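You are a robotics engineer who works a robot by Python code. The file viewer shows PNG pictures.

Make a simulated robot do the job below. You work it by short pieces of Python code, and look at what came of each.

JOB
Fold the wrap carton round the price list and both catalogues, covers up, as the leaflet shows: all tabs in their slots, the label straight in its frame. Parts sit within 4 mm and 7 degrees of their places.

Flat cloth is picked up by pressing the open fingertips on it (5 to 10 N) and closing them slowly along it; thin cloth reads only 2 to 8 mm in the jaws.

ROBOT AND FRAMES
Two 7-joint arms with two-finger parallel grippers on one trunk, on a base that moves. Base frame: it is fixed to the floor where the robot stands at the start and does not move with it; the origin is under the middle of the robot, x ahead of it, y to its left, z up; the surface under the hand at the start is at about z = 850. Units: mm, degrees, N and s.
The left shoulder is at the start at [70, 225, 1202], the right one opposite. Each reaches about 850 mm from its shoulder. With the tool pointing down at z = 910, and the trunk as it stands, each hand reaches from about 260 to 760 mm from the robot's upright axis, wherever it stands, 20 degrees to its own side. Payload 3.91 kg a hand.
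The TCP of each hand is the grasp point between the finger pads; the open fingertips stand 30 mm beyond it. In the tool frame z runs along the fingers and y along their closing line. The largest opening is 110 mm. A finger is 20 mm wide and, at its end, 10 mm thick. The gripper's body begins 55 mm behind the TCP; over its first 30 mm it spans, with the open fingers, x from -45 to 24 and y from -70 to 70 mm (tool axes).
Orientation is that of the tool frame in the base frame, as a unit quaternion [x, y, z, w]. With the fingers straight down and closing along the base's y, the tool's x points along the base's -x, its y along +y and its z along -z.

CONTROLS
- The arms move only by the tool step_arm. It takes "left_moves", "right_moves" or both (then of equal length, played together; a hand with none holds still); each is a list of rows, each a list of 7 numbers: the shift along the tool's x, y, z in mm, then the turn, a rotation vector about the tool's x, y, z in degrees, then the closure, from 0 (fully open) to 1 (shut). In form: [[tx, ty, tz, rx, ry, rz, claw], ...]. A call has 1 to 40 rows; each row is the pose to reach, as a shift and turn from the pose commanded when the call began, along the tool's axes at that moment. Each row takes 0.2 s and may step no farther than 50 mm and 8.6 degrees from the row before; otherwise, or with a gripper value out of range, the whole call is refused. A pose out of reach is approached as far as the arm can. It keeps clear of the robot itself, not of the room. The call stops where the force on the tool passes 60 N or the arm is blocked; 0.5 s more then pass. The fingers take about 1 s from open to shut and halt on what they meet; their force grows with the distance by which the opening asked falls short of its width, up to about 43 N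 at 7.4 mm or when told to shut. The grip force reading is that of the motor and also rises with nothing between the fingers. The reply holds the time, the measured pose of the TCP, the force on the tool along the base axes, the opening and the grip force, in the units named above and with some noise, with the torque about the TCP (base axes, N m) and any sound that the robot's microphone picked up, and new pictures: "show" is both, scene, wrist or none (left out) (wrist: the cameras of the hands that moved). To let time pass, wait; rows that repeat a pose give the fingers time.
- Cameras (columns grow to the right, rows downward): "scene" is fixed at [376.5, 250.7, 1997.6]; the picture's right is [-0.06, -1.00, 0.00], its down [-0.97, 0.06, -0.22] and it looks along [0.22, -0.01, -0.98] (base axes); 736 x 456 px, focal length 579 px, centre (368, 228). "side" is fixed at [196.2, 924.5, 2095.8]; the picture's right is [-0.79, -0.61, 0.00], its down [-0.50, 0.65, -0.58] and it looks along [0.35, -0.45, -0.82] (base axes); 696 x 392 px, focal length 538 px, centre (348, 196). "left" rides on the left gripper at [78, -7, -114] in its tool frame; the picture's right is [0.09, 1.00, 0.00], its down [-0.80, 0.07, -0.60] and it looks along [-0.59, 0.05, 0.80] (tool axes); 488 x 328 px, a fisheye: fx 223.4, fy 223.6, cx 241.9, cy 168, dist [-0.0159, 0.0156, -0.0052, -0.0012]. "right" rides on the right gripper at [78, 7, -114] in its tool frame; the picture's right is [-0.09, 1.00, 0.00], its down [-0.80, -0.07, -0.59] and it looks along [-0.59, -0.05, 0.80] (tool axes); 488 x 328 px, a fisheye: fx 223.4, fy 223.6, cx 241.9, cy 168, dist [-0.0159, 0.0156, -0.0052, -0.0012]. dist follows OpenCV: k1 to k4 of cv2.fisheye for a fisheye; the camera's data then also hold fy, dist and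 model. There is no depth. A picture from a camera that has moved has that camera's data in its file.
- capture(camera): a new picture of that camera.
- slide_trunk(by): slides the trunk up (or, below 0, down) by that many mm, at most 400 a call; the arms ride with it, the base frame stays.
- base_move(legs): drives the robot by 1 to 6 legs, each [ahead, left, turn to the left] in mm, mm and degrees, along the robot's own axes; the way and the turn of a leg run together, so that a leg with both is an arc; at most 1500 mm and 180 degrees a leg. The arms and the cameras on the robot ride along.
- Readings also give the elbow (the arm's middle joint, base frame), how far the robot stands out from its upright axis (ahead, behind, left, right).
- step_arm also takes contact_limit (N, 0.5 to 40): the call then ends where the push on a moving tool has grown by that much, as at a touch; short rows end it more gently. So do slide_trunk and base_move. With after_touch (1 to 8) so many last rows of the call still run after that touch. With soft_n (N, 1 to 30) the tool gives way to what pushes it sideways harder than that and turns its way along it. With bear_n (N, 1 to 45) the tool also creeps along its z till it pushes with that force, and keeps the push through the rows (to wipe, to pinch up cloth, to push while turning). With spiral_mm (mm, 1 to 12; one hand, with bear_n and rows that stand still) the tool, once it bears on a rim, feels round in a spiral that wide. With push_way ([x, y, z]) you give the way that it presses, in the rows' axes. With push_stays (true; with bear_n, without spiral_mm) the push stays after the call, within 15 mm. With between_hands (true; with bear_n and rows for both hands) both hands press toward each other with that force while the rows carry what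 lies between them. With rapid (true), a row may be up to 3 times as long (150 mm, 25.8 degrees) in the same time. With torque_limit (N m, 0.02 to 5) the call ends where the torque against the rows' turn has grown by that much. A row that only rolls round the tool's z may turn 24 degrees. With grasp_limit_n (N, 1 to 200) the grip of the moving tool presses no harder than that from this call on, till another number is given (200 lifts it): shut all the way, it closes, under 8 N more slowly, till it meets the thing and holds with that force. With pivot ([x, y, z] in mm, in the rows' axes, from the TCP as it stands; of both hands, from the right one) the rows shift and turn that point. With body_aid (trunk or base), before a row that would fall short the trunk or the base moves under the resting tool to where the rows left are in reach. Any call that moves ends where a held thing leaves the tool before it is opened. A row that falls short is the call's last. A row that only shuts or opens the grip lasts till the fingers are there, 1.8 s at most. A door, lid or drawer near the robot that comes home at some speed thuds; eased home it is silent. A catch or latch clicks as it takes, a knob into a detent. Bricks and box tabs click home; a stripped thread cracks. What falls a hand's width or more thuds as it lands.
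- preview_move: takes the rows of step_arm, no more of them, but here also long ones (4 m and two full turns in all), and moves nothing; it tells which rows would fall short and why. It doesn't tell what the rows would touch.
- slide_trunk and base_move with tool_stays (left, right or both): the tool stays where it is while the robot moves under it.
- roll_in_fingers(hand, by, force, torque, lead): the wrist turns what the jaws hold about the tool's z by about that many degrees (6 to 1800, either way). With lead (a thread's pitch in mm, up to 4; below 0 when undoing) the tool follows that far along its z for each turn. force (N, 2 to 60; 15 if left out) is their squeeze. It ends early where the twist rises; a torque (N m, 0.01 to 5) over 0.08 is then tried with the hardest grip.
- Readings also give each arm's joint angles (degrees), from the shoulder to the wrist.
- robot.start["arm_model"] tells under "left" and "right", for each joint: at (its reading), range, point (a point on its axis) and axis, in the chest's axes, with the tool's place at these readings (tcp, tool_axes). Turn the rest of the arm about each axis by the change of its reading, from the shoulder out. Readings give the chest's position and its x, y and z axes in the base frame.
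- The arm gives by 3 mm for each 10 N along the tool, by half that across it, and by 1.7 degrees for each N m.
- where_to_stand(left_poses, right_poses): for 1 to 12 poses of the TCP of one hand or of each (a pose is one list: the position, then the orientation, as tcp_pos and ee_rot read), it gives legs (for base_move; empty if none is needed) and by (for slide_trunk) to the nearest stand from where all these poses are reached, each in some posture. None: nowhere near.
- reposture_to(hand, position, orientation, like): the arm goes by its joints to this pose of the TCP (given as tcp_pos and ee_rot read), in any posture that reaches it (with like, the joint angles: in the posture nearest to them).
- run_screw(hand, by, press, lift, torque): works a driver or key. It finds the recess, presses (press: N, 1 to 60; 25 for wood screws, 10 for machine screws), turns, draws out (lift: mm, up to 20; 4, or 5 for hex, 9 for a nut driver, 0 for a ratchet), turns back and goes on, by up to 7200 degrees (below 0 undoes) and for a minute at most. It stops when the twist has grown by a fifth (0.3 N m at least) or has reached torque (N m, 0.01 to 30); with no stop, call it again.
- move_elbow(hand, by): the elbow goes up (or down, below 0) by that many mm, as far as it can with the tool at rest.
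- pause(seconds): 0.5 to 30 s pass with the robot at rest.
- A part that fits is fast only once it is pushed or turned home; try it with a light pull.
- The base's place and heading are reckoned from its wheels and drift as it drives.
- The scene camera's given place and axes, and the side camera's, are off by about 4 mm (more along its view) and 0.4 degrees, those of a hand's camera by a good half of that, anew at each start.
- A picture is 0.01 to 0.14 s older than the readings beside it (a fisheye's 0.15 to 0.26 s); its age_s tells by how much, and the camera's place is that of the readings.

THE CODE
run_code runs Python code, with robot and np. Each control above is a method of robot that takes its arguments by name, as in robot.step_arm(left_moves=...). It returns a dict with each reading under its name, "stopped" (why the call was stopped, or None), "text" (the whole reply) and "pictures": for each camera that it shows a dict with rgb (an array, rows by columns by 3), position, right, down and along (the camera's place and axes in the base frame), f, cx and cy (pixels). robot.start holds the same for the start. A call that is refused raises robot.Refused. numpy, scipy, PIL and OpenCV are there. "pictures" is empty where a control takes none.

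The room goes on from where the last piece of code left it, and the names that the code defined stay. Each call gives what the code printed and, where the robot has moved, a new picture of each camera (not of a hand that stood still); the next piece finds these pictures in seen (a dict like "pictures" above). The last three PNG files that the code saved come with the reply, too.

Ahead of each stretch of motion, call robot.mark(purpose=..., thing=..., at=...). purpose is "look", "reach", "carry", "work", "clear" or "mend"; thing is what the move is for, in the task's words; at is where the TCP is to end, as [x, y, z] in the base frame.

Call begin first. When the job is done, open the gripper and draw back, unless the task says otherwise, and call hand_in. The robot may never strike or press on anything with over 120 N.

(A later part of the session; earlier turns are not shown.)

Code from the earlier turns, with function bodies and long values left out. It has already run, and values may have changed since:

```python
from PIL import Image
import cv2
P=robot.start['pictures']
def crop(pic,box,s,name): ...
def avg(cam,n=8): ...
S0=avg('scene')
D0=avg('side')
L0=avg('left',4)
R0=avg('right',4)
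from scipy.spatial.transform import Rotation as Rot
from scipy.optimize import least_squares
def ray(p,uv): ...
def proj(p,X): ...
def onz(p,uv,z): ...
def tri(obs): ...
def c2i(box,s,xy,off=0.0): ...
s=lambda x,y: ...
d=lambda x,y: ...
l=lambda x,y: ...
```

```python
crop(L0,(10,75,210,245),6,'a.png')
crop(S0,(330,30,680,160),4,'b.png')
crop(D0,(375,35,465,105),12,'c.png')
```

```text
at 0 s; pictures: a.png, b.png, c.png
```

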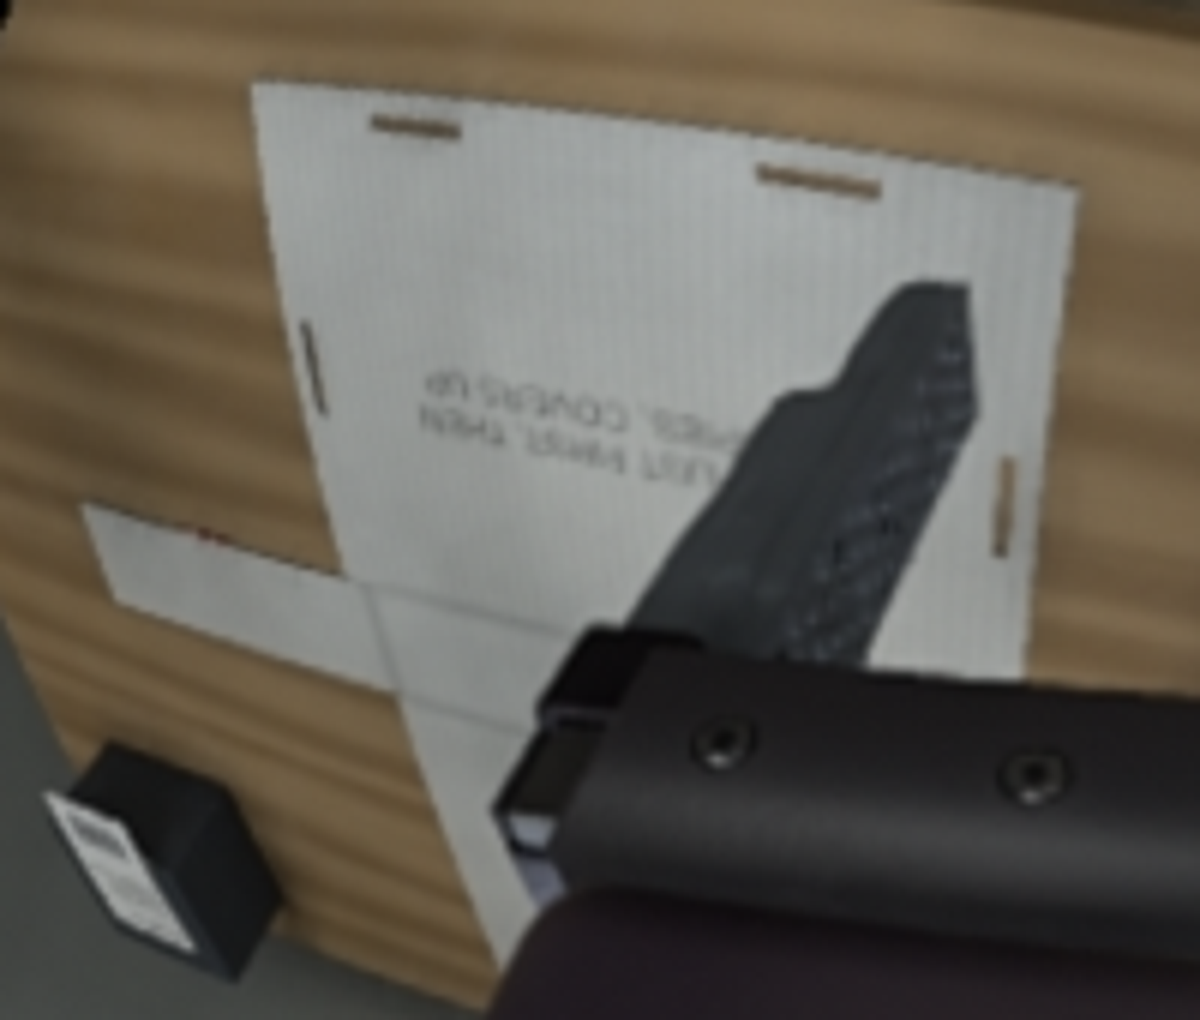

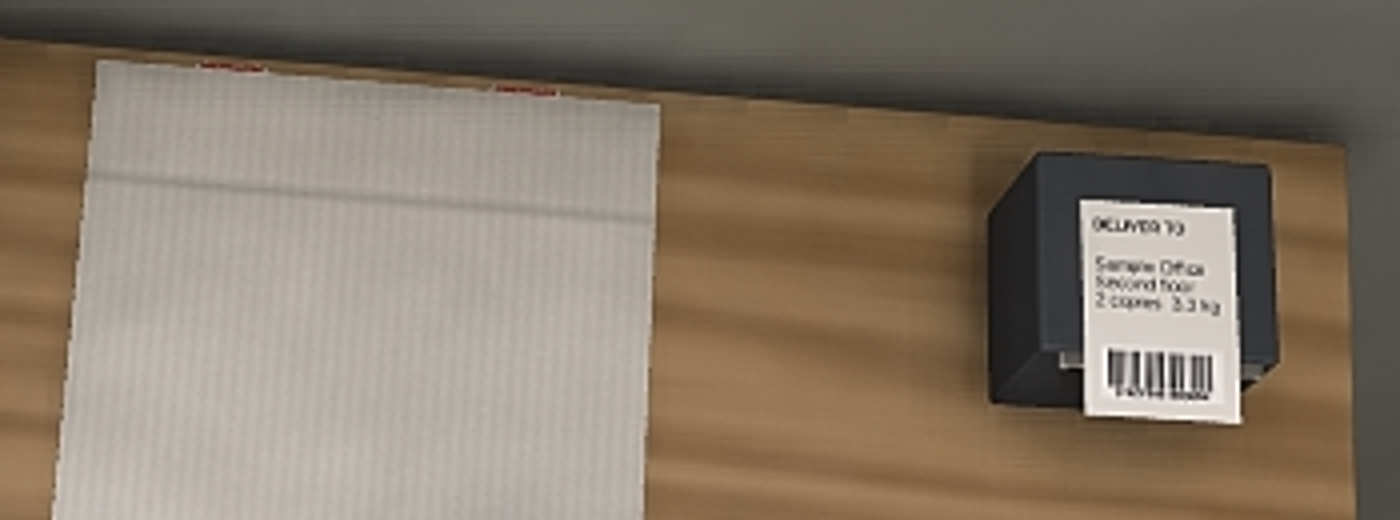

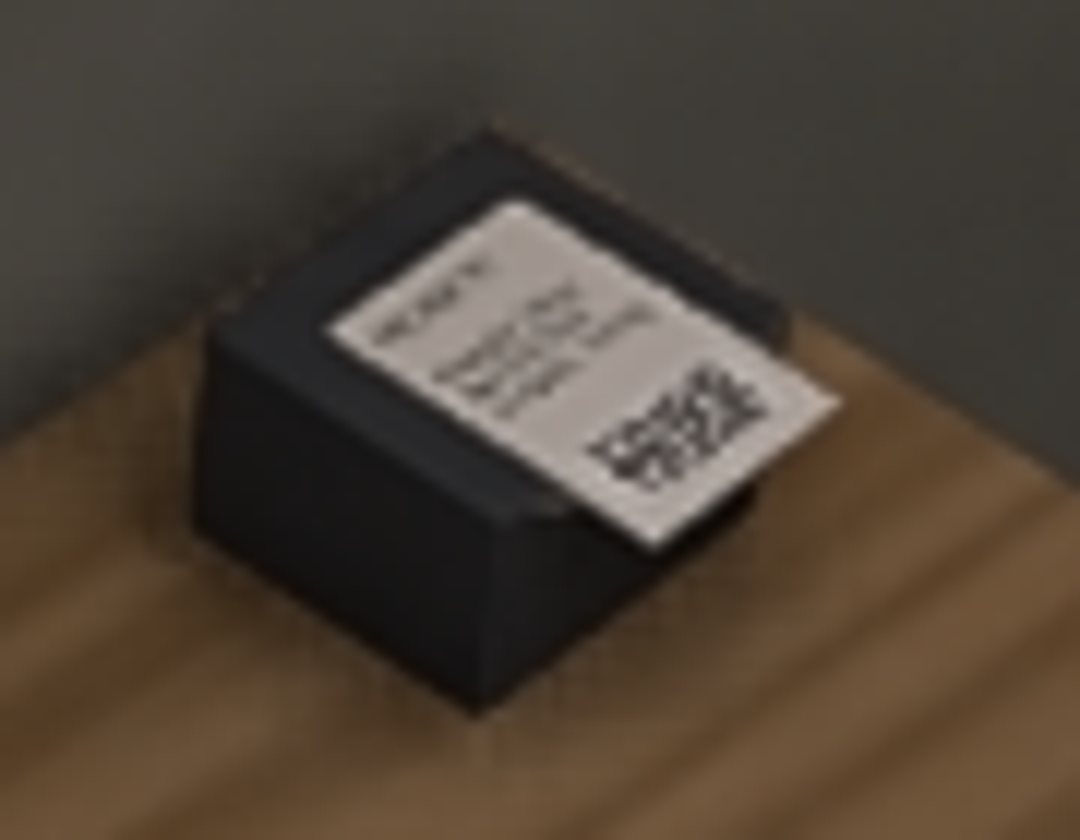

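```python
def mk(cam,box,sc,off): return lambda x,y:(cam,c2i(box,sc,(x,y),off))
s1=mk('S',(70,140),6,0); d1=mk('D',(185,215),6,0); l1=mk('L0',(200,100),6,.5)
s2=mk('S',(310,160),5,0); d2=mk('D',(265,85),6,0); r2=mk('R0',(140,30),5,.5)
l3=mk('L0',(10,75),6,.5); s3=mk('S',(330,30),4,0); d3=mk('D',(375,35),12,0)
OBS={
'pl_bl':[s1(213,105),d1(83,530)],'pl_br':[s1(1128,213),d1(692,95)],'pl_fr':[s1(1019,865),d1(1022,435),l1(417,412)],'pl_fl':[s1(65,749),d1(405,942),l1(1167,595)],
'c1_br':[s1(1195,277),d1(757,102)],'c1_fr':[s1(1128,930),d1(1112,420),l1(310,320)],'c1_fl':[s1(166,862),d1(537,952),l1(1147,497)],
'c2_br':[s1(1285,362),d1(837,125)],'c2_fr':[s1(1207,1003),d1(1182,442),l1(240,190)],'c2_fl':[s1(270,922),d1(617,958),l1(1087,405)],
'k_fl':[s2(60,779),r2(1301,232),l3(1082,189)],'k_fr':[s2(895,853),r2(551,81),l3(251,82)],
'k_slotFL':[s2(275,767),r2(1145,214),l3(819,181)],'k_slotFR':[s2(681,803),r2(774,138),l3(416,127)],
'k_slotL':[s2(121,479),r2(1207,471),l3(1004,507),d2(678,950)],'k_slotR':[s2(875,544),r2(555,388),l3(314,367)],
'k_baseBR':[s2(916,279),r2(508,623),d2(968,432),l3(341,576)],'k_baseBL':[s2(118,212),d2(488,815)],
'k_wRf':[s2(1417,317),d2(1224,224),l3(80,503)],'k_wRb':[s2(1416,160),d2(1126,155),l3(116,600)],
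'k_lidR':[s2(900,119),d2(852,364),r2(516,742),l3(396,692)],'k_lidL':[s2(160,57),d2(397,714)],
'k_endR':[s3(660,104),d2(459,71)],
'lb_bl':[s3(1080,199),d3(324,331),l3(197,947)],'lb_br':[s3(1235,209),d3(514,196)],'lb_fr':[s3(1242,424),d3(845,402),l3(44,790)],'lb_fl':[s3(1085,414),d3(653,549),l3(121,822)],
'pr_fl0':[s3(990,402),d3(480,718)],'pr_fl1':[s3(1040,348),d3(497,522)],'pr_bl1':[s3(1037,152),d3(207,322),l3(236,980)],'pr_br1':[s3(1270,167),d3(487,125)],
}
CAM={'S':(S0,'S'),'D':(D0,'D'),'L0':(L0,'L'),'R0':(R0,'R')}
def corr(p,c):
    # c: shift (cam axes), rotvec deg (cam axes)
    A=np.stack([p['right'],p['down'],p['along']],1); U,_,Vt=np.linalg.svd(A); A=U@Vt
    q=dict(p); q['position']=p['position']+A@c[:3]; B=A@Rot.from_rotvec(np.radians(c[3:])).as_matrix()
    q['right'],q['down'],q['along']=B.T; return q
def bundle(OBS,CAM,extra=None):
    names=list(OBS); X0=np.array([tri([(CAM[c][0],uv) for c,uv in OBS[n]])[0] for n in names])
    ck=['S','D','L','R']
    def f(x):
        C={k:x[6*i:6*i+6] for i,k in enumerate(ck)}; zc=x[24]; X=dict(zip(names,x[25:].reshape(-1,3))); r=[]
        cams={k:corr(p,C[g]) for k,(p,g) in CAM.items()}
        for n in names:
            for c,uv in OBS[n]: r+=list((proj(cams[c],X[n])-uv)/0.3)
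            if n.startswith('k_'): r.append((X[n][2]-zc)/0.3)
        for g in ['pl_','c1_','c2_','lb_']:
            z=np.array([X[n][2] for n in names if n.startswith(g)]); r+=list((z-z.mean())/0.3)
        for k in ck:
            sg=np.array([3,3,5,.3,.3,.3]) if k in 'SD' else np.array([2,2,2.5,.25,.25,.25])
            r+=list(C[k]/sg)
        if extra: r+=extra(X,zc,cams)
        return np.array(r)
    o=least_squares(f,np.r_[np.zeros(24),860,X0.ravel()],loss='soft_l1')
    x=o.x; print('cost',o.cost,len(o.fun))
    return {k:x[6*i:6*i+6] for i,k in enumerate(ck)},x[24],dict(zip(names,x[25:].reshape(-1,3)))
CC,zc,X=bundle(OBS,CAM)
for k in CC: print(k,np.round(CC[k],2).tolist())
print(zc)
for n in X: print(n,X[n])
Sc=corr(S0,CC['S']);Dc=corr(D0,CC['D'])
for n,o in dict(endL=s3(97,60),creaseFL=s3(88,175),creaseFR=s3(655,219),crL1=s2(160,54),crR1=s2(893,113),crL0=s2(148,212),crR0=s2(888,275),tabR0=s2(1115,298),tabR1=s2(1203,304),wLb=s1(1016,138),tabL0=s1(1250,348),tabL1=s1(1350,356),tFL0=s3(200,65),tFL1=s3(266,69),tFR0=s3(493,88),tFR1=s3(560,93),
   slR0=s2(877,490),slR1=s2(873,599),slF0=s2(220,763),slF1=s2(330,772)).items():
    print(n,onz(Sc,o[1],zc))
for n,uv in dict(tabBR=(666.5,66.5),tabBL=(330,39.5),tabF1=(75,320),tabF2=(560,363),leaf0=(309,148),leaf1=(110,132),leafb=(319,64)).items(): print(n,onz(Sc,uv,zc-3))
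```

```text
cost 33.588493432643425 221
S [0.2, 0.52, -3.04, -0.08, 0.28, 0.23]
D [0.71, -0.29, -2.17, 0.15, 0.05, 0.21]
L [-1.24, -0.0, -1.36, -0.14, -0.04, 0.01]
R [1.87, -0.09, 10.48, -0.02, 0.05, -0.18]
846.6988855830516
pl_bl [786.8 728.  933.3]
pl_br [730.  434.3 933.3]
pl_fr [522.8 473.6 933.2]
pl_fl [578.8 767.2 933.3]
c1_br [710.3 415.3 923.5]
c1_fr [502.1 442.8 923.5]
c1_fl [542.3 739.4 923.5]
c2_br [687.8 390.9 895.5]
c2_fr [480.4 422.8 895.6]
c2_fl [525.6 718.5 895.6]
k_fl [461.  331.5 846.7]
k_fr [410.5   5.9 846.8]
k_slotFL [460.1 246.3 846.7]
k_slotFR [435.5  87.2 846.7]
k_slotL [579.  300.4 846.8]
k_slotR [532.2  -0.8 846.7]
k_baseBR [640.1 -29.7 846.8]
k_baseBL [690.4 295.6 846.7]
k_wRf [ 610.8 -232.3  846.7]
k_wRb [ 676.8 -242.4  846.7]
k_lidR [709.1 -31.  846.7]
k_lidL [756.6 275.1 846.6]
k_endR [997.9 -74.8 846.7]
lb_bl [ 893.3 -262.8  916.4]
lb_br [ 883.  -340.6  916.4]
lb_fr [ 767.4 -324.4  916.5]
lb_fl [ 777.6 -247.   916.4]
pr_fl0 [ 813.9 -230.3  845.4]
pr_fl1 [ 815.4 -231.   914.1]
pr_bl1 [ 920.9 -245.4  915.8]
pr_br1 [ 906.4 -364.   913.7]
endL [1044.8  230.7  846.7]
creaseFL [976.5 239.9 846.7]
creaseFR [930.4 -64.3 846.7]
crL1 [757.7 274.4 846.7]
crR1 [711.7 -28.1 846.7]
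crL0 [689.9 283.3 846.7]
crR0 [642.8 -18.2 846.7]
tabR0 [ 626.9 -110.   846.7]
tabR1 [ 622.  -145.7  846.7]
wLb [789.1 487.6 846.7]
tabL0 [707.7 408.9 846.7]
tabL1 [702.6 374.7 846.7]
tFL0 [1038.   174.5  846.7]
tFL1 [1033.2  138.5  846.7]
tFR0 [1013.6   15.4  846.7]
tFR1 [1008.2  -20.9  846.7]
slR0 [554.2  -3.7 846.7]
slR1 [510.3   2.9 846.7]
slF0 [463.  267.8 846.7]
slF1 [456.5 224.7 846.7]
tabBR [ 949.9 -447.3  843.7]
tabBL [1063.4  283.2  843.7]
tabF1 [486.1 817.7 843.7]
tabF2 [ 338.9 -126.2  843.7]
leaf0 [813.6 341.  843.7]
leaf1 [877.6 760.2 843.7]
leafb [1005.9  310.3  843.7]
at 0 s; pictures: none, as the robot has not moved
```

```python
def gam(pic,g=0.6):
    a=pic['rgb'] if isinstance(pic,dict) else pic
    return (255*(a/255.)**g).astype(np.uint8)
crop(gam(R0),(380,70,488,220),8,'a.png')
crop(gam(L0),(200,100,420,240),6,'b.png')
# rectify leaflet
def warp(pic,src,W,H):
    M=cv2.getPerspectiveTransform(np.float32(src)-0.5,np.float32([[0,0],[W,0],[W,H],[0,H]]))
    return cv2.warpPerspective(pic['rgb'],M,(W,H),flags=cv2.INTER_CUBIC)
src=[c2i((60,0),5,p) for p in [(55,52),(1197,142),(1222,727),(262,648)]]
Image.fromarray(warp(S0,src,1500,1020)).save('c.png')
for n in ['k_fl','k_fr','k_slotL','k_slotR','k_baseBR','k_lidR']:
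    o={c:(CAM[c][0],uv) for c,uv in OBS[n]}
    print(n,tri([o['S'],o['L0']]),tri([o['S'],o['R0']]),tri([o['L0'],o['R0']]))
```

```text
k_fl (array([462.2, 334.6, 845.6]), [2.0, 2.0]) (array([460.3, 336.5, 847.5]), [3.1, 3.1]) (array([457.4, 334.3, 851.3]), [1.0, 1.0])
k_fr (array([412.5,  11. , 848.7]), [1.6, 1.6]) (array([411.4,   5.5, 815.8]), [3.8, 3.8]) (array([408.5,   6.2, 844.9]), [3.4, 3.4])
k_slotL (array([580.3, 303.8, 844.7]), [2.8, 2.8]) (array([580.3, 306.7, 845.6]), [1.6, 1.6]) (array([575.5, 303.3, 850.4]), [0.8, 0.8])
k_slotR (array([533.4,   4.6, 847.5]), [2.9, 2.9]) (array([541.1,  -1.8, 813.6]), [0.6, 0.6]) (array([532.2,  -2.2, 842.1]), [1.5, 1.5])
k_baseBR (array([640. , -24.5, 848.9]), [4.1, 4.1]) (array([649.4, -30. , 828.9]), [3.1, 3.1]) (array([640.6, -31.8, 844.6]), [0.4, 0.4])
k_lidR (array([710.5, -25.7, 845.3]), [2.7, 2.7]) (array([718.1, -31.2, 832.5]), [4.2, 4.2]) (array([714.9, -34.6, 839.1]), [0.1, 0.1])
at 0 s; pictures: a.png, b.png, c.png
```

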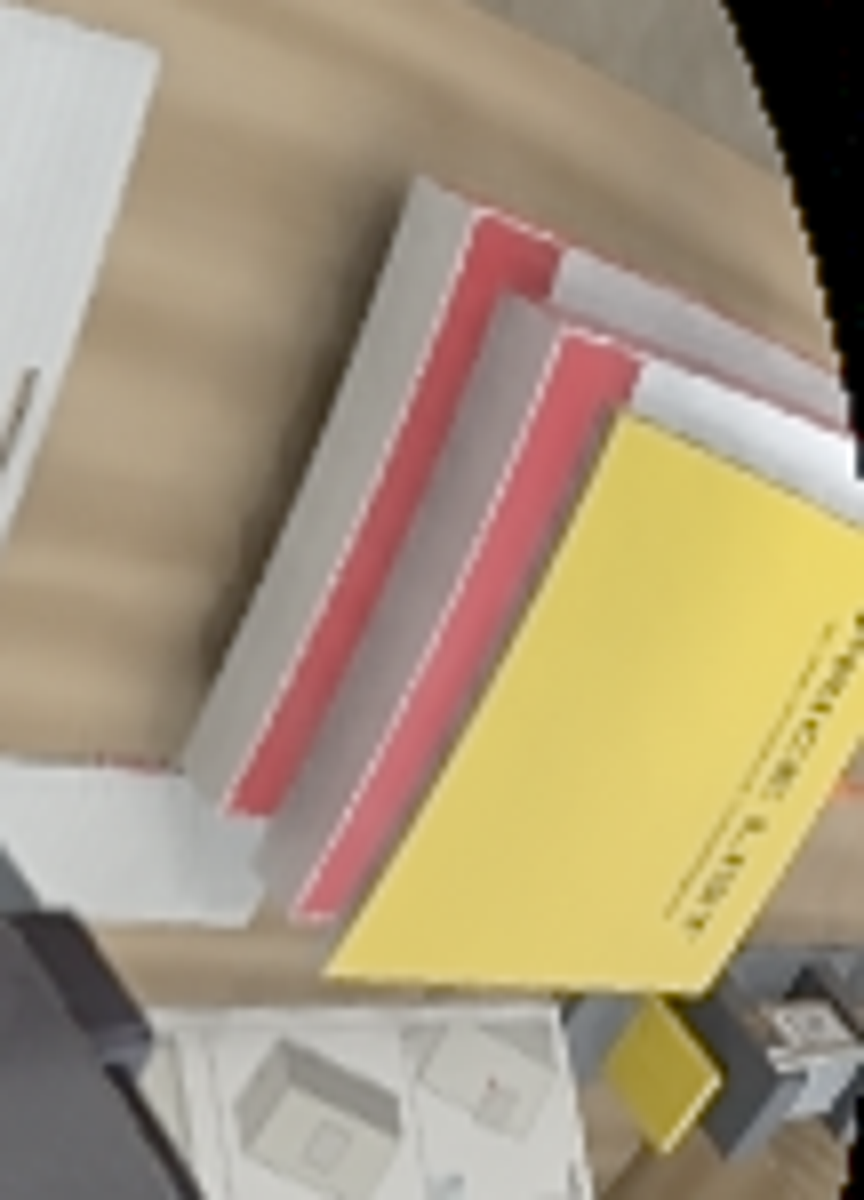

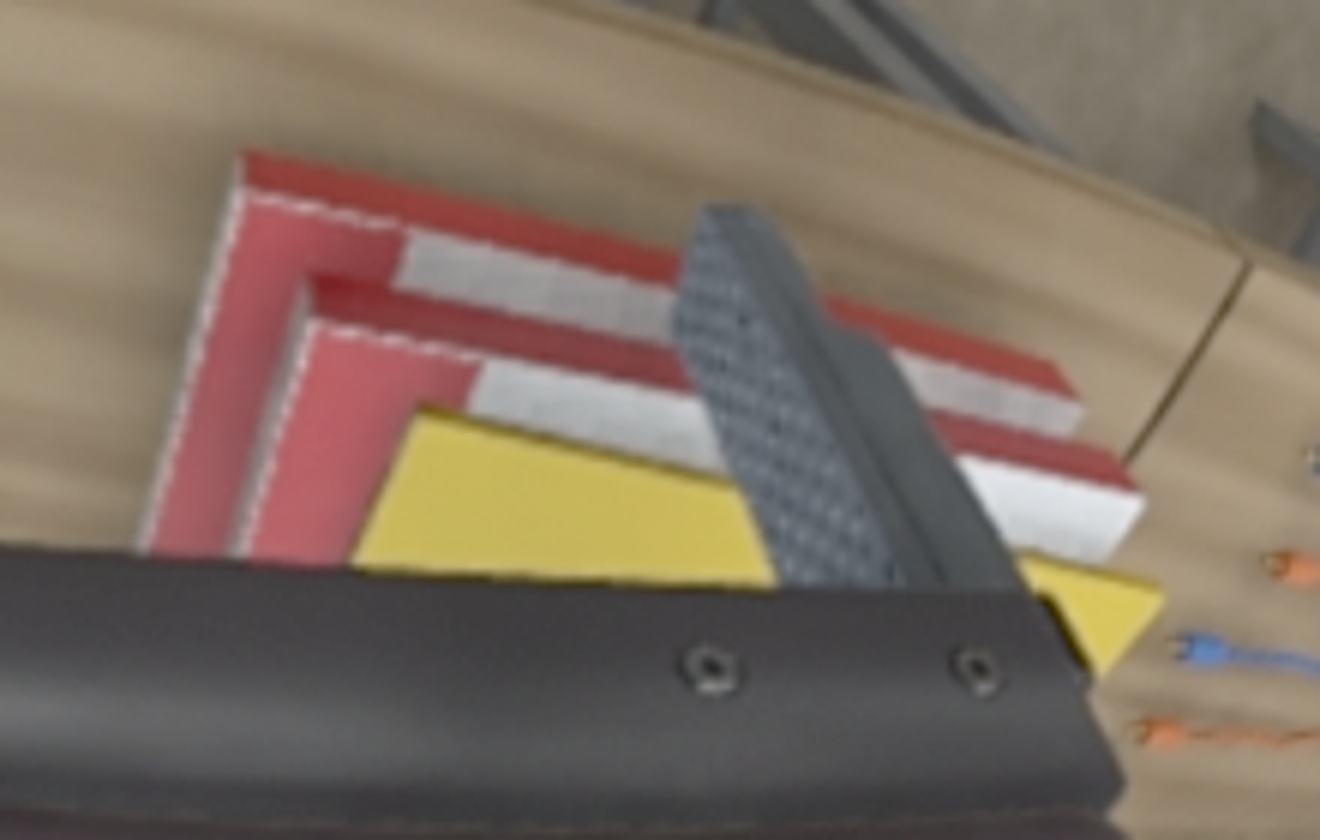

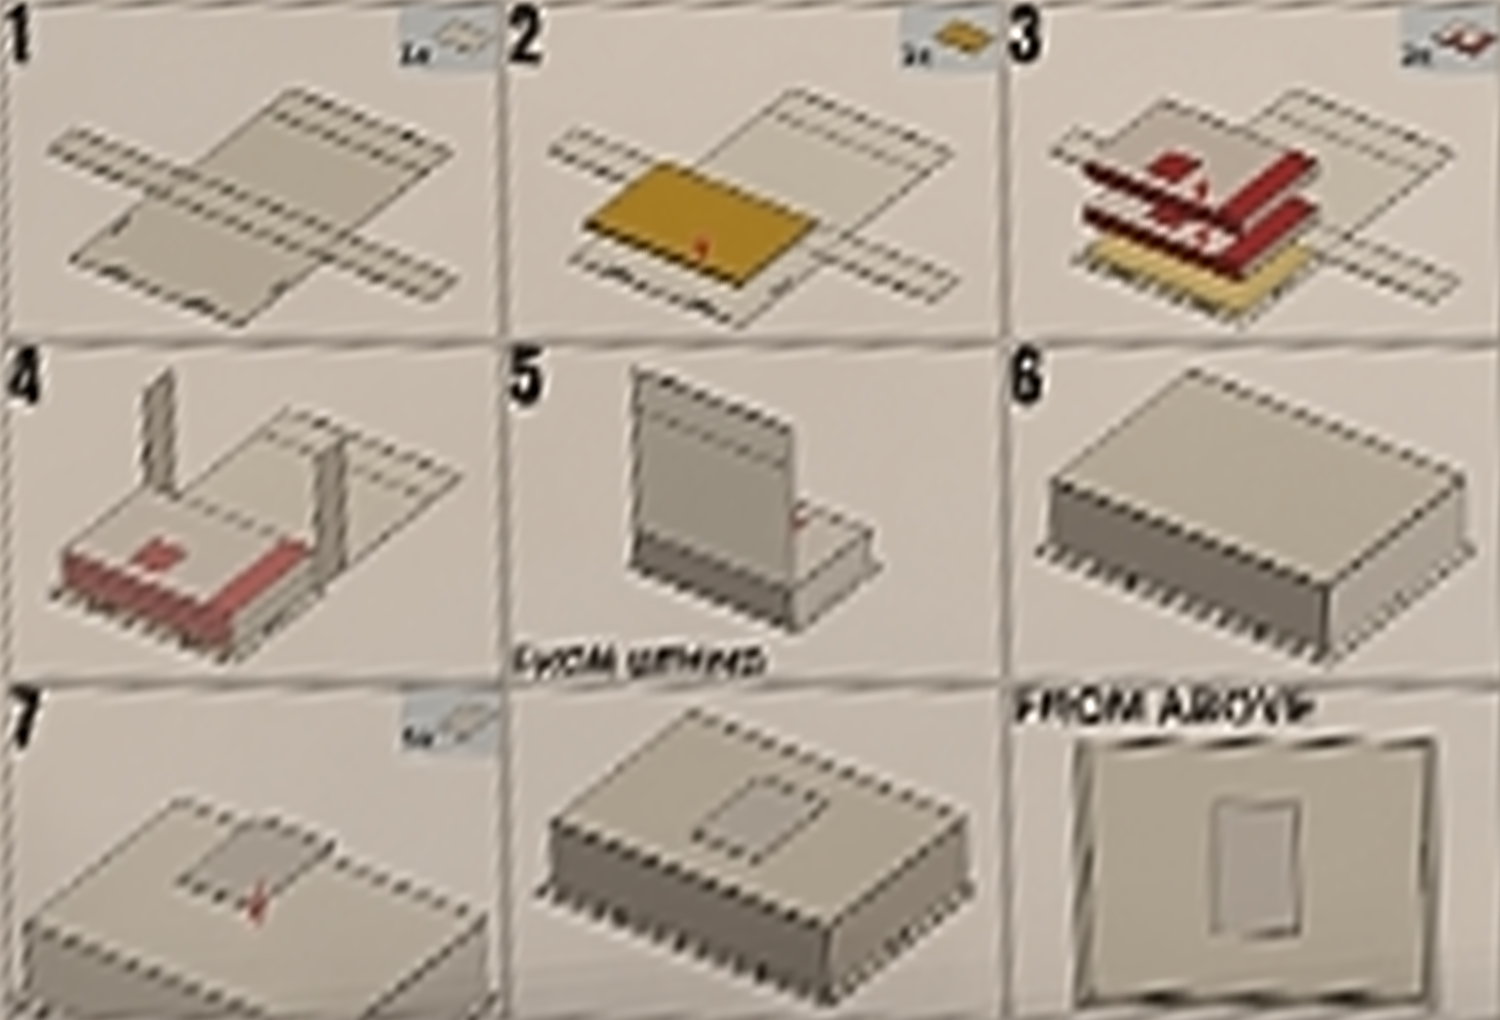

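```python
r4=mk('R0',(380,70),8,.5)
OBS['pl_fr'].append(r4(623,408)); OBS['pl_br'].append(r4(324,975)); OBS['pl_bl'].append(r4(706,993))
OBS['c1_fr'].append(r4(563,327)); OBS['c1_br'].append(r4(292,917)); OBS['c2_fr'].append(r4(478,210)); OBS['c2_br'].append(r4(221,813))
def corr(p,c):
    A=np.stack([p['right'],p['down'],p['along']],1); U,_,Vt=np.linalg.svd(A); A=U@Vt
    q=dict(p); q['position']=p['position']+A@c[:3]; B=A@Rot.from_rotvec(np.radians(c[3:6])).as_matrix()
    q['right'],q['down'],q['along']=B.T
    if len(c)>6:
        q['f']=p['f']*(1+c[6]/100)
        if 'fy' in p: q['fy']=p['fy']*(1+c[6]/100)
        q['cx']=p['cx']+c[7]; q['cy']=p['cy']+c[8]
    return q
def bundle(OBS,CAM,extra=None,sf=0.7):
    names=list(OBS); X0=np.array([tri([(CAM[c][0],uv) for c,uv in OBS[n]])[0] for n in names])
    ck=['S','D','L','R']
    def f(x):
        C={k:x[9*i:9*i+9] for i,k in enumerate(ck)}; zc=x[36]; X=dict(zip(names,x[37:].reshape(-1,3))); r=[]
        cams={k:corr(p,C[g]) for k,(p,g) in CAM.items()}
        for n in names:
            for c,uv in OBS[n]: r+=list((proj(cams[c],X[n])-uv)/0.3)
            if n.startswith('k_'): r.append((X[n][2]-zc)/0.3)
        for g in ['pl_','c1_','c2_','lb_']:
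            z=np.array([X[n][2] for n in names if n.startswith(g)]); r+=list((z-z.mean())/0.3)
        for k in ck:
            sg=np.array([3,3,5,.3,.3,.3,.3,.5,.5]) if k in 'SD' else np.array([2,2,2.5,.25,.25,.25,sf,1,1])
            r+=list(C[k]/sg)
        if extra: r+=extra(X,zc,cams)
        return np.array(r)
    o=least_squares(f,np.r_[np.zeros(36),860,X0.ravel()])
    x=o.x; print('cost',o.cost,len(o.fun))
    return {k:x[9*i:9*i+9] for i,k in enumerate(ck)},x[36],dict(zip(names,x[37:].reshape(-1,3)))
N=np.linalg.norm
for ex in [None,lambda X,zc,c:[(N(X[g+'_fl']-X[g+'_fr'])-297)/.5 for g in ['pl','c1','c2']]+[(N(X[g+'_br']-X[g+'_fr'])-210)/.5 for g in ['pl','c1','c2']]+[(zc-853)/2]]:
    CC,zc,X=bundle(OBS,CAM,ex)
    for k in CC: print(k,np.round(CC[k],2).tolist())
    print(zc,[(X[g+'_fl'][2].round(1),N(X[g+'_fl']-X[g+'_fr']).round(1),N(X[g+'_br']-X[g+'_fr']).round(1)) for g in ['pl','c1','c2','lb']],X['k_fl'],X['k_fr'])
crop(gam(R0),(290,105,410,225),9,'a.png')
crop(gam(D0),(380,160,500,310),8,'b.png')
crop(gam(D0),(470,20,590,160),8,'c.png')
```

```text
cost 44.411443064099615 247
S [-0.19, 0.84, -2.84, -0.11, 0.25, 0.22, -0.13, -0.07, -0.12]
D [1.28, -1.03, -2.8, 0.09, 0.06, 0.19, 0.0, -0.01, 0.12]
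L [-0.96, 0.6, -2.63, -0.1, -0.16, 0.06, -0.16, -0.86, 0.09]
R [1.44, -0.69, 4.45, -0.1, 0.11, -0.23, 0.91, -0.51, 0.23]
848.0855142487926 [(np.float64(935.7), np.float64(298.5), np.float64(210.6)), (np.float64(926.3), np.float64(298.9), np.float64(209.6)), (np.float64(898.5), np.float64(298.7), np.float64(209.2)), (np.float64(917.3), np.float64(78.1), np.float64(116.6))] [459.7 332.4 848.1] [409.2   6.9 848.2]
cost 49.718735938080236 254
S [-1.17, 1.46, -2.58, -0.09, 0.32, 0.23, -0.13, -0.03, -0.11]
D [2.13, -0.96, -0.45, 0.16, 0.08, 0.19, 0.02, 0.04, 0.07]
L [-1.42, 1.43, -4.12, -0.1, -0.18, 0.07, -0.13, -0.7, -0.03]
R [1.83, 0.13, 3.34, -0.13, 0.1, -0.21, 0.79, -0.42, 0.28]
851.1043459989063 [(np.float64(938.5), np.float64(297.2), np.float64(210.0)), (np.float64(929.1), np.float64(297.4), np.float64(209.5)), (np.float64(901.4), np.float64(297.3), np.float64(209.4)), (np.float64(920.3), np.float64(78.0), np.float64(116.3))] [459.3 331.7 851.1] [408.9   7.1 851.2]
at 0 s; pictures: a.png, b.png, c.png
```

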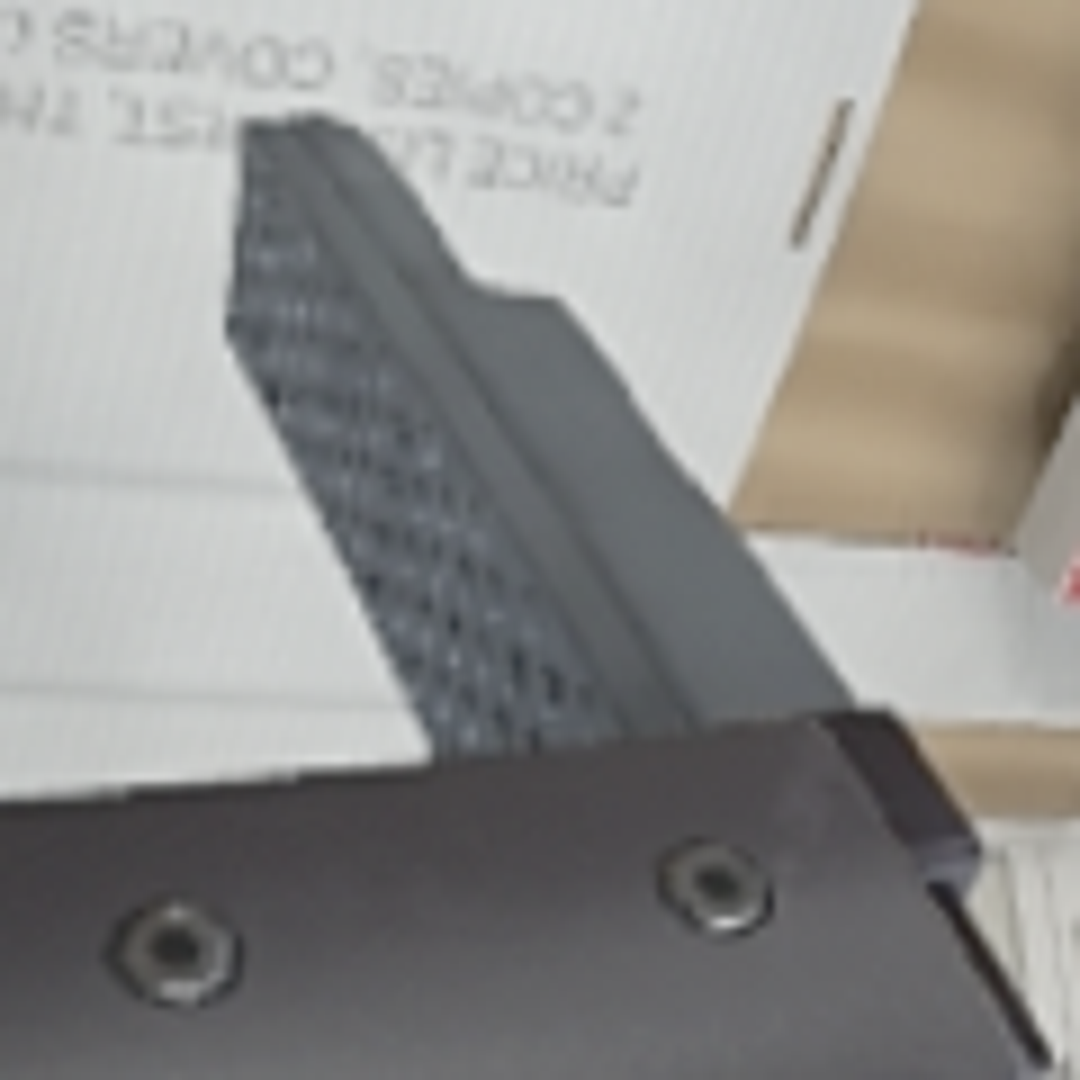

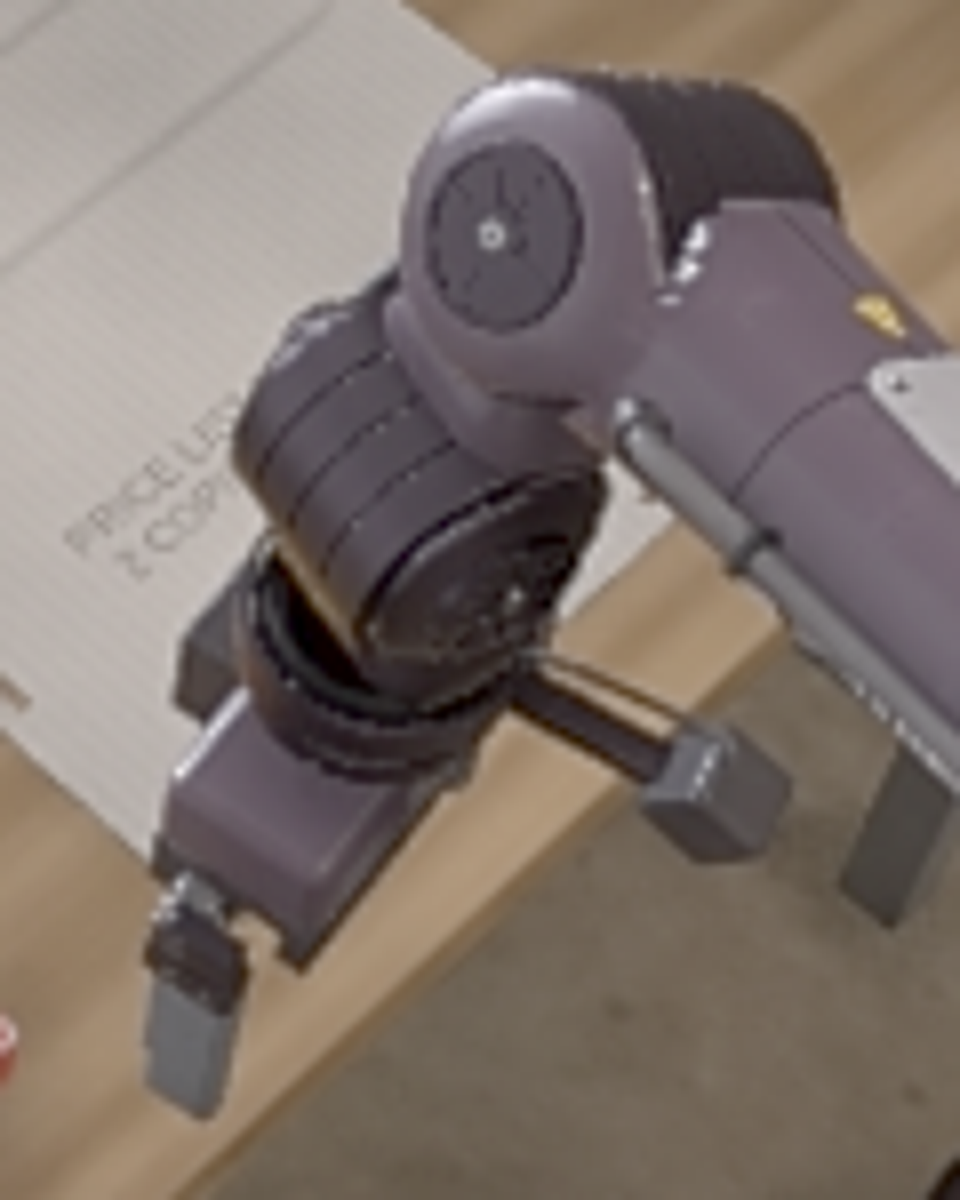

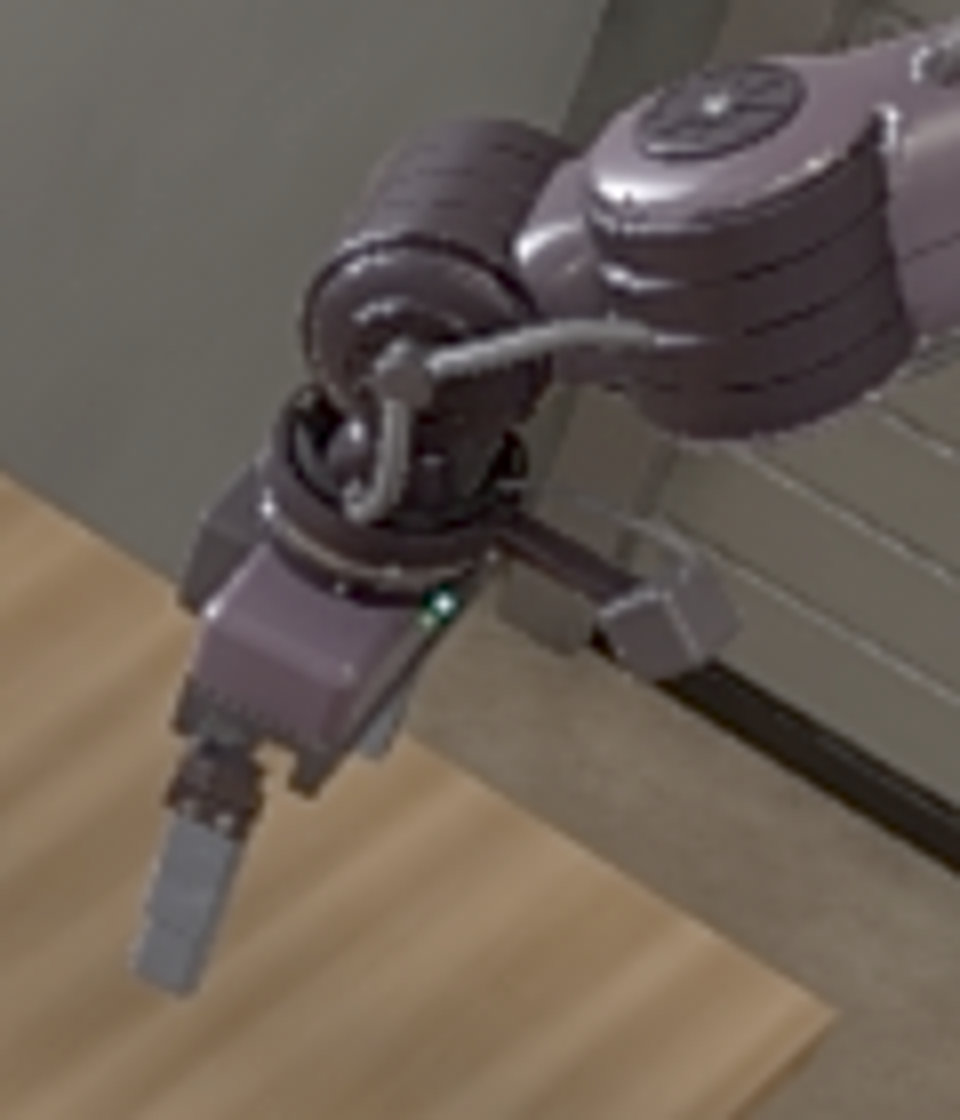

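```python
AM=robot.start['arm_model']
def rodr(a,t):
    K=np.array([[0,-a[2],a[1]],[a[2],0,-a[0]],[-a[1],a[0],0]]); return np.eye(3)+np.sin(t)*K+(1-np.cos(t))*K@K
AMn={h:dict(at=np.array(AM[h]['at']),rng=np.array(AM[h]['range']),pt=np.array(AM[h]['point']),ax=np.array([np.array(a)/N(a) for a in AM[h]['axis']]),tcp=np.array(AM[h]['tcp']),R=Rot.from_matrix(np.array(AM[h]['tool_axes']).T).as_matrix()) for h in AM}
def fk(h,q,full=False):
    m=AMn[h]; R=np.eye(3); t=np.zeros(3); pts=[];axs=[]
    for i in range(7):
        pts.append(R@m['pt'][i]+t); axs.append(R@m['ax'][i])
        Ri=rodr(m['ax'][i],np.radians(q[i]-m['at'][i])); ti=m['pt'][i]-Ri@m['pt'][i]
        t=R@ti+t; R=R@Ri
    p=R@m['tcp']+t; Rt=R@m['R']
    return (p,Rt,np.array(pts),np.array(axs)) if full else (p,Rt)
def ik(h,p,R,q0,it=60,center=0.02):
    m=AMn[h]; q=np.array(q0,float); lo,hi=m['rng'].T; mid=(lo+hi)/2; half=(hi-lo)/2
    for k in range(it):
        pp,RR,pts,axs=fk(h,q,True)
        e=np.r_[(p-pp)/300,Rot.from_matrix(R@RR.T).as_rotvec()]
        if N(e)<1e-3 and k>4: break
        J=np.vstack([np.cross(axs,pp-pts).T/300,axs.T])
        act=np.ones(7)
        for _ in range(3):
            Ja=J*act; Ji=Ja.T@np.linalg.inv(Ja@Ja.T+1e-3*np.eye(6))
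            dq=Ji@(e*min(1,0.4/N(e)))+act*((np.eye(7)-Ji@Ja)@(-center*((q-mid)/half)**5*(k<it-10)))
            qn=q+np.degrees(dq); bad=((qn<lo)|(qn>hi))&(act>0)&((q<=lo+1e-6)|(q>=hi-1e-6))
            if not bad.any(): break
            act[bad]=0
        q=np.clip(qn,lo,hi)
    pp,RR=fk(h,q)
    return q,N(p-pp),np.degrees(N(Rot.from_matrix(R@RR.T).as_rotvec()))
def Rz(a): return Rot.from_euler('z',a,degrees=True).as_matrix()
def tochest(st,p,R):
    A=Rz(st[2]); return A.T@(np.array(p)-[st[0]-1.7,st[1],st[3]]),A.T@R
def margin(h,q): lo,hi=AMn[h]['rng'].T; return np.minimum(q-lo,hi-q).min()
Sc=corr(S0,CC['S']);Dc=corr(D0,CC['D'])
V=(X['k_fl']-X['k_fr'])+(X['k_baseBL']-X['k_baseBR']); Uu=X['k_endR']-X['k_lidR']+X['k_baseBR']-X['k_fr']+X['k_baseBL']-X['k_fl']
print(np.degrees(np.arctan2(-V[0],V[1])),np.degrees(np.arctan2(Uu[1],Uu[0])))
yaw=-8.8; U=Rz(yaw)[:,0]; V=Rz(yaw)[:,1]; Z=np.array([0,0,1.])
O=(X['k_baseBL']+X['k_baseBR'])/2; O[2]=0
def W(u,v,z): return O+u*U+v*V+z*Z
def K(p): d=np.array(p)-O; return np.array([d@U,d@V,d[2]])
print(O)
for n in X: print(n,K(X[n]))
for n,o in dict(endL=s3(97,60),creaseFL=s3(88,175),creaseFR=s3(655,219),crL1=s2(160,54),crR1=s2(893,113),crL0=s2(148,212),crR0=s2(888,275),tabR0=s2(1115,298),tabR1=s2(1203,304),wLb=s1(1016,138),tabL0=s1(1250,348),tabL1=s1(1350,356),tFL0=s3(200,65),tFL1=s3(266,69),tFR0=s3(493,88),tFR1=s3(560,93),
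   slR0=s2(877,490),slR1=s2(873,599),slF0=s2(220,763),slF1=s2(330,772)).items():
    print(n,K(onz(Sc,o[1],zc)))
for n,uv in dict(tabBR=(666.5,66.5),tabBL=(330,39.5),tabF1=(75,320),tabF2=(560,363),leaf0=(309,148),leaf1=(110,132),leafb=(319,64)).items(): print(n,K(onz(Sc,uv,zc-3)))
print('leaf top',K(tri([(Sc,c2i((60,0),5,(1222,58))),(Dc,c2i((95,105),5,(806,45)))])[0]))
print('robot',K([4.7,2,0]))
```

```text
-8.82175960813454 -8.803054070501435
[662.7 133.6   0. ]
pl_bl [ 28.7 604.1 938.4]
pl_br [ 17.5 306.8 938.5]
pl_fr [-192.4  314.   938.3]
pl_fl [-182.   611.   938.5]
c1_br [  1.3 285.1 929. ]
c1_fr [-208.2  280.6  929.1]
c1_fl [-213.6  577.9  929.1]
c2_br [-17.1 257.7 901.3]
c2_fr [-226.5  257.5  901.5]
c2_fl [-227.   554.8  901.4]
k_fl [-231.3  164.6  851.1]
k_fr [-231.5 -163.9  851.2]
k_slotFL [-219.3   80.6  851.1]
k_slotFR [-219.4  -80.   851. ]
k_slotL [-110.5  152.   851.2]
k_slotR [-110.6 -151.9  851.1]
k_baseBR [  -0.1 -164.1  851.3]
k_baseBL [  0.1 164.1 851.1]
k_wRf [   2.2 -367.9  851.1]
k_wRb [  68.6 -367.9  851.1]
k_lidR [  68.3 -154.6  851.1]
k_lidL [ 68.8 154.4 851. ]
k_endR [ 359.4 -153.9  851.1]
lb_bl [ 285.2 -355.1  920.3]
lb_br [ 287.  -433.4  920.3]
lb_fr [ 170.6 -435.   920.4]
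lb_fl [ 168.7 -357.1  920.3]
pr_fl0 [ 201.9 -335.1  849.9]
pr_fl1 [ 203.6 -335.6  918.1]
pr_bl1 [ 309.9 -334.   919.4]
pr_br1 [ 313.9 -453.1  917.1]
endL [359.  154.3 851.1]
creaseFL [290.3 152.9 851.1]
creaseFR [ 291.3 -153.7  851.1]
crL1 [ 69.5 153.6 851.1]
crR1 [  70.3 -151.4  851.1]
crL0 [  1.4 152.1 851.1]
crR0 [   1.  -152.2  851.1]
tabR0 [  -0.7 -245.1  851.1]
tabR1 [  -0.1 -281.   851.1]
wLb [ 67.9 368.4 851.1]
tabL0 [ -0.2 278.5 851.1]
tabL1 [ -0.  244.  851.1]
tFL0 [360.9  97.9 851.1]
tFL1 [361.7  61.8 851.1]
tFR0 [361.2 -62.6 851.1]
tFR1 [361.4 -99.2 851.1]
slR0 [ -88.5 -151.3  851.1]
slR1 [-132.7 -151.6  851.1]
slF0 [-219.7  102.3  851.1]
slF1 [-219.5   58.8  851.1]
tabBR [ 369.1 -528.4  848.1]
tabBL [369.3 208.8 848.1]
tabF1 [-280.8  647.2  848.1]
tabF2 [-282.  -304.9  848.1]
leaf0 [114.5 227.7 848.1]
leaf1 [113.5 650.3 848.1]
leafb [308.6 226.8 848.1]
leaf top [ 260.7  225.7 1116.8]
robot [-630.2 -230.7    0. ]
at 0 s; pictures: none, as the robot has not moved
```

```python
def RT(x,z):
    z=np.array(z,float);z/=N(z);x=np.array(x,float);x=x-z*(x@z);x/=N(x); return np.stack([x,np.cross(z,x),z],1)
rng=np.random.default_rng(0)
def sols(h,st,p,R,n=12):
    pc,Rc=tochest(st,p,R); lo,hi=AMn[h]['rng'].T; out=[]
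    for i in range(n):
        q,e,a=ik(h,pc,Rc,lo+(hi-lo)*rng.uniform(.1,.9,7),center=0.1)
        if e<1 and a<.3: out.append((round(margin(h,q)),q.round()))
    return sorted(out,key=lambda t:-t[0])
for h in ['left','right']:
    print(h,fk(h,np.zeros(7))); print(fk(h,[0,0,0,90,0,0,0]))
import time;t=time.time()
for zt in [1202,1320,1430]:
    b=W(-580,230,0); st=(b[0],b[1],-8.8,zt)
    print('trunk',zt)
    for h,vs in [('left',[618,158]),('right',[300,-158])]:
        for sx in [1,-1]:
            for v in vs:
                so=sols(h,st,W(-100,v,960 if v>200 else 885),RT(sx*V,-Z))
                print(h,sx,v,len(so),so[:2])
print(time.time()-t)
```

```text
left (array([  68.9,  224.3, -849.2]), array([[-1., -0.,  0.],
       [-0.,  1.,  0.],
       [-0.,  0., -1.]]))
(array([ 637.3,  223.4, -317.4]), array([[ 0.,  0.,  1.],
       [ 0.,  1., -0.],
       [-1.,  0.,  0.]]))
right (array([  69. , -225.5, -850. ]), array([[-1., -0.,  0.],
       [-0.,  1.,  0.],
       [-0.,  0., -1.]]))
(array([ 637.2, -226.5, -318.1]), array([[ 0., -0.,  1.],
       [ 0.,  1.,  0.],
       [-1.,  0.,  0.]]))
trunk 1202
left 1 618 3 [(17, array([-44., 130.,  25.,  96., -61.,  25.,  36.])), (9, array([ 125.,   59., -135.,   93.,  -75.,   17.,   30.]))]
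left 1 158 3 [(15, array([ 104.,   -8., -122.,   74.,  -60.,   23.,   84.])), (2, array([  26.,  -17.,  -32.,   82.,    2., -113.,  -56.]))]
left -1 618 2 [(9, array([128.,  -8., 138.,  99.,  44.,  32., -88.])), (8, array([ -57.,  121.,   47.,   93.,  -76.,   16., -151.]))]
left -1 158 5 [(14, array([  97.,   -5., -112.,   71.,  -70.,   15., -103.])), (12, array([  96.,   -5., -111.,   70.,  -72.,   13., -104.]))]
right 1 300 2 [(16, array([ 114.,   -7., -119.,   77.,  -64.,   30.,  -96.])), (16, array([ 111.,   -6., -115.,   76.,  -68.,   27.,  -98.]))]
right 1 -158 5 [(3, array([ 94., -20., 106.,  89.,  75.,   4., -69.])), (3, array([ 96., -20., 109.,  90.,  73.,   6., -70.]))]
right -1 300 4 [(16, array([ 115.,   -7., -121.,   77.,  -62.,   31.,   86.])), (2, array([ 101.,   -4., -101.,   71.,  -82.,   14.,   74.]))]
right -1 -158 7 [(13, array([-53., 133.,  22.,  95., -49.,  21.,  40.])), (12, array([-54., 132.,  24.,  94., -51.,  20.,  40.]))]
trunk 1320
left 1 618 7 [(4, array([ 72.,  62., -84.,  83., -80.,  -7.,  20.])), (3, array([  14.,   11.,   13.,   94.,   20., -112., -124.]))]
left 1 158 5 [(8, array([ 21., -15., -32.,  70.,  -3., -96., -52.])), (7, array([ 23., -16., -25.,  67., -32., -95., -28.]))]
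left -1 618 8 [(4, array([  15.,    7.,   20.,   95.,    4., -111.,   66.])), (4, array([ -62.,  133.,   24.,   91.,  -45.,   18., -140.]))]
left -1 158 6 [(14, array([  81.,   -9., -116.,   57.,  -65.,    6., -110.])), (8, array([ 22., -15., -37.,  68.,  21., -96., 108.]))]
right 1 300 7 [(15, array([  94.,   -8., -118.,   68.,  -65.,   15., -102.])), (9, array([  86.,   -5., -105.,   64.,  -75.,    3., -110.]))]
right 1 -158 5 [(13, array([ 93., -10., 130.,  82.,  51.,   8., -74.])), (12, array([  19.,    1.,   37.,   80.,  -56., -103.,  110.]))]
right -1 300 10 [(13, array([  90.,   -6., -111.,   66.,  -71.,    8.,   73.])), (10, array([  87.,   -6., -107.,   64.,  -74.,    4.,   71.]))]
right -1 -158 7 [(18, array([  74.,   58., -100.,   78.,  -66.,   -4.,   20.])), (11, array([ 90., -12., 125.,  81.,  55.,   5., 110.]))]
trunk 1430
left 1 618 5 [(13, array([ 84., -10., 125.,  75.,  54.,   3., 112.])), (9, array([ 77., -14., 112.,  72.,  63.,  -5., 120.]))]
left 1 158 7 [(10, array([ 29., -13., -35.,  44., -26., -74., -29.])), (7, array([ 25., -16., -32.,  47.,  -4., -76., -50.]))]
left -1 618 8 [(21, array([ 16.,   7.,  11.,  76.,  50., -94.,  28.])), (21, array([ 13.,   6.,  15.,  79.,  30., -94.,  44.]))]
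left -1 158 7 [(11, array([ 32., -12., -37.,  41., -34., -71., 161.])), (10, array([ 33., -12., -38.,  41., -35., -71., 162.]))]
right 1 300 6 [(11, array([  76.,  -12., -118.,   50.,  -63.,    5., -113.])), (9, array([ 22., -14., -31.,  63.,  -9., -90., 134.]))]
right 1 -158 11 [(33, array([ 13.,  10.,  20.,  66., -30., -80.,  98.])), (28, array([ 13.,   5.,  21.,  68.,  -1., -82.,  70.]))]
right -1 300 7 [(11, array([ 39., -12., -36.,  46., -70., -75.,  15.])), (10, array([ 63.,  -9., -87.,  43., -74., -23.,  48.]))]
right -1 -158 11 [(36, array([ 15.,  16.,  16.,  61., -48., -76., -63.])), (26, array([ 54.,  47., -86.,  58., -58.,  -8.,   8.]))]
2.7408974170684814
at 0 s; pictures: none, as the robot has not moved
```

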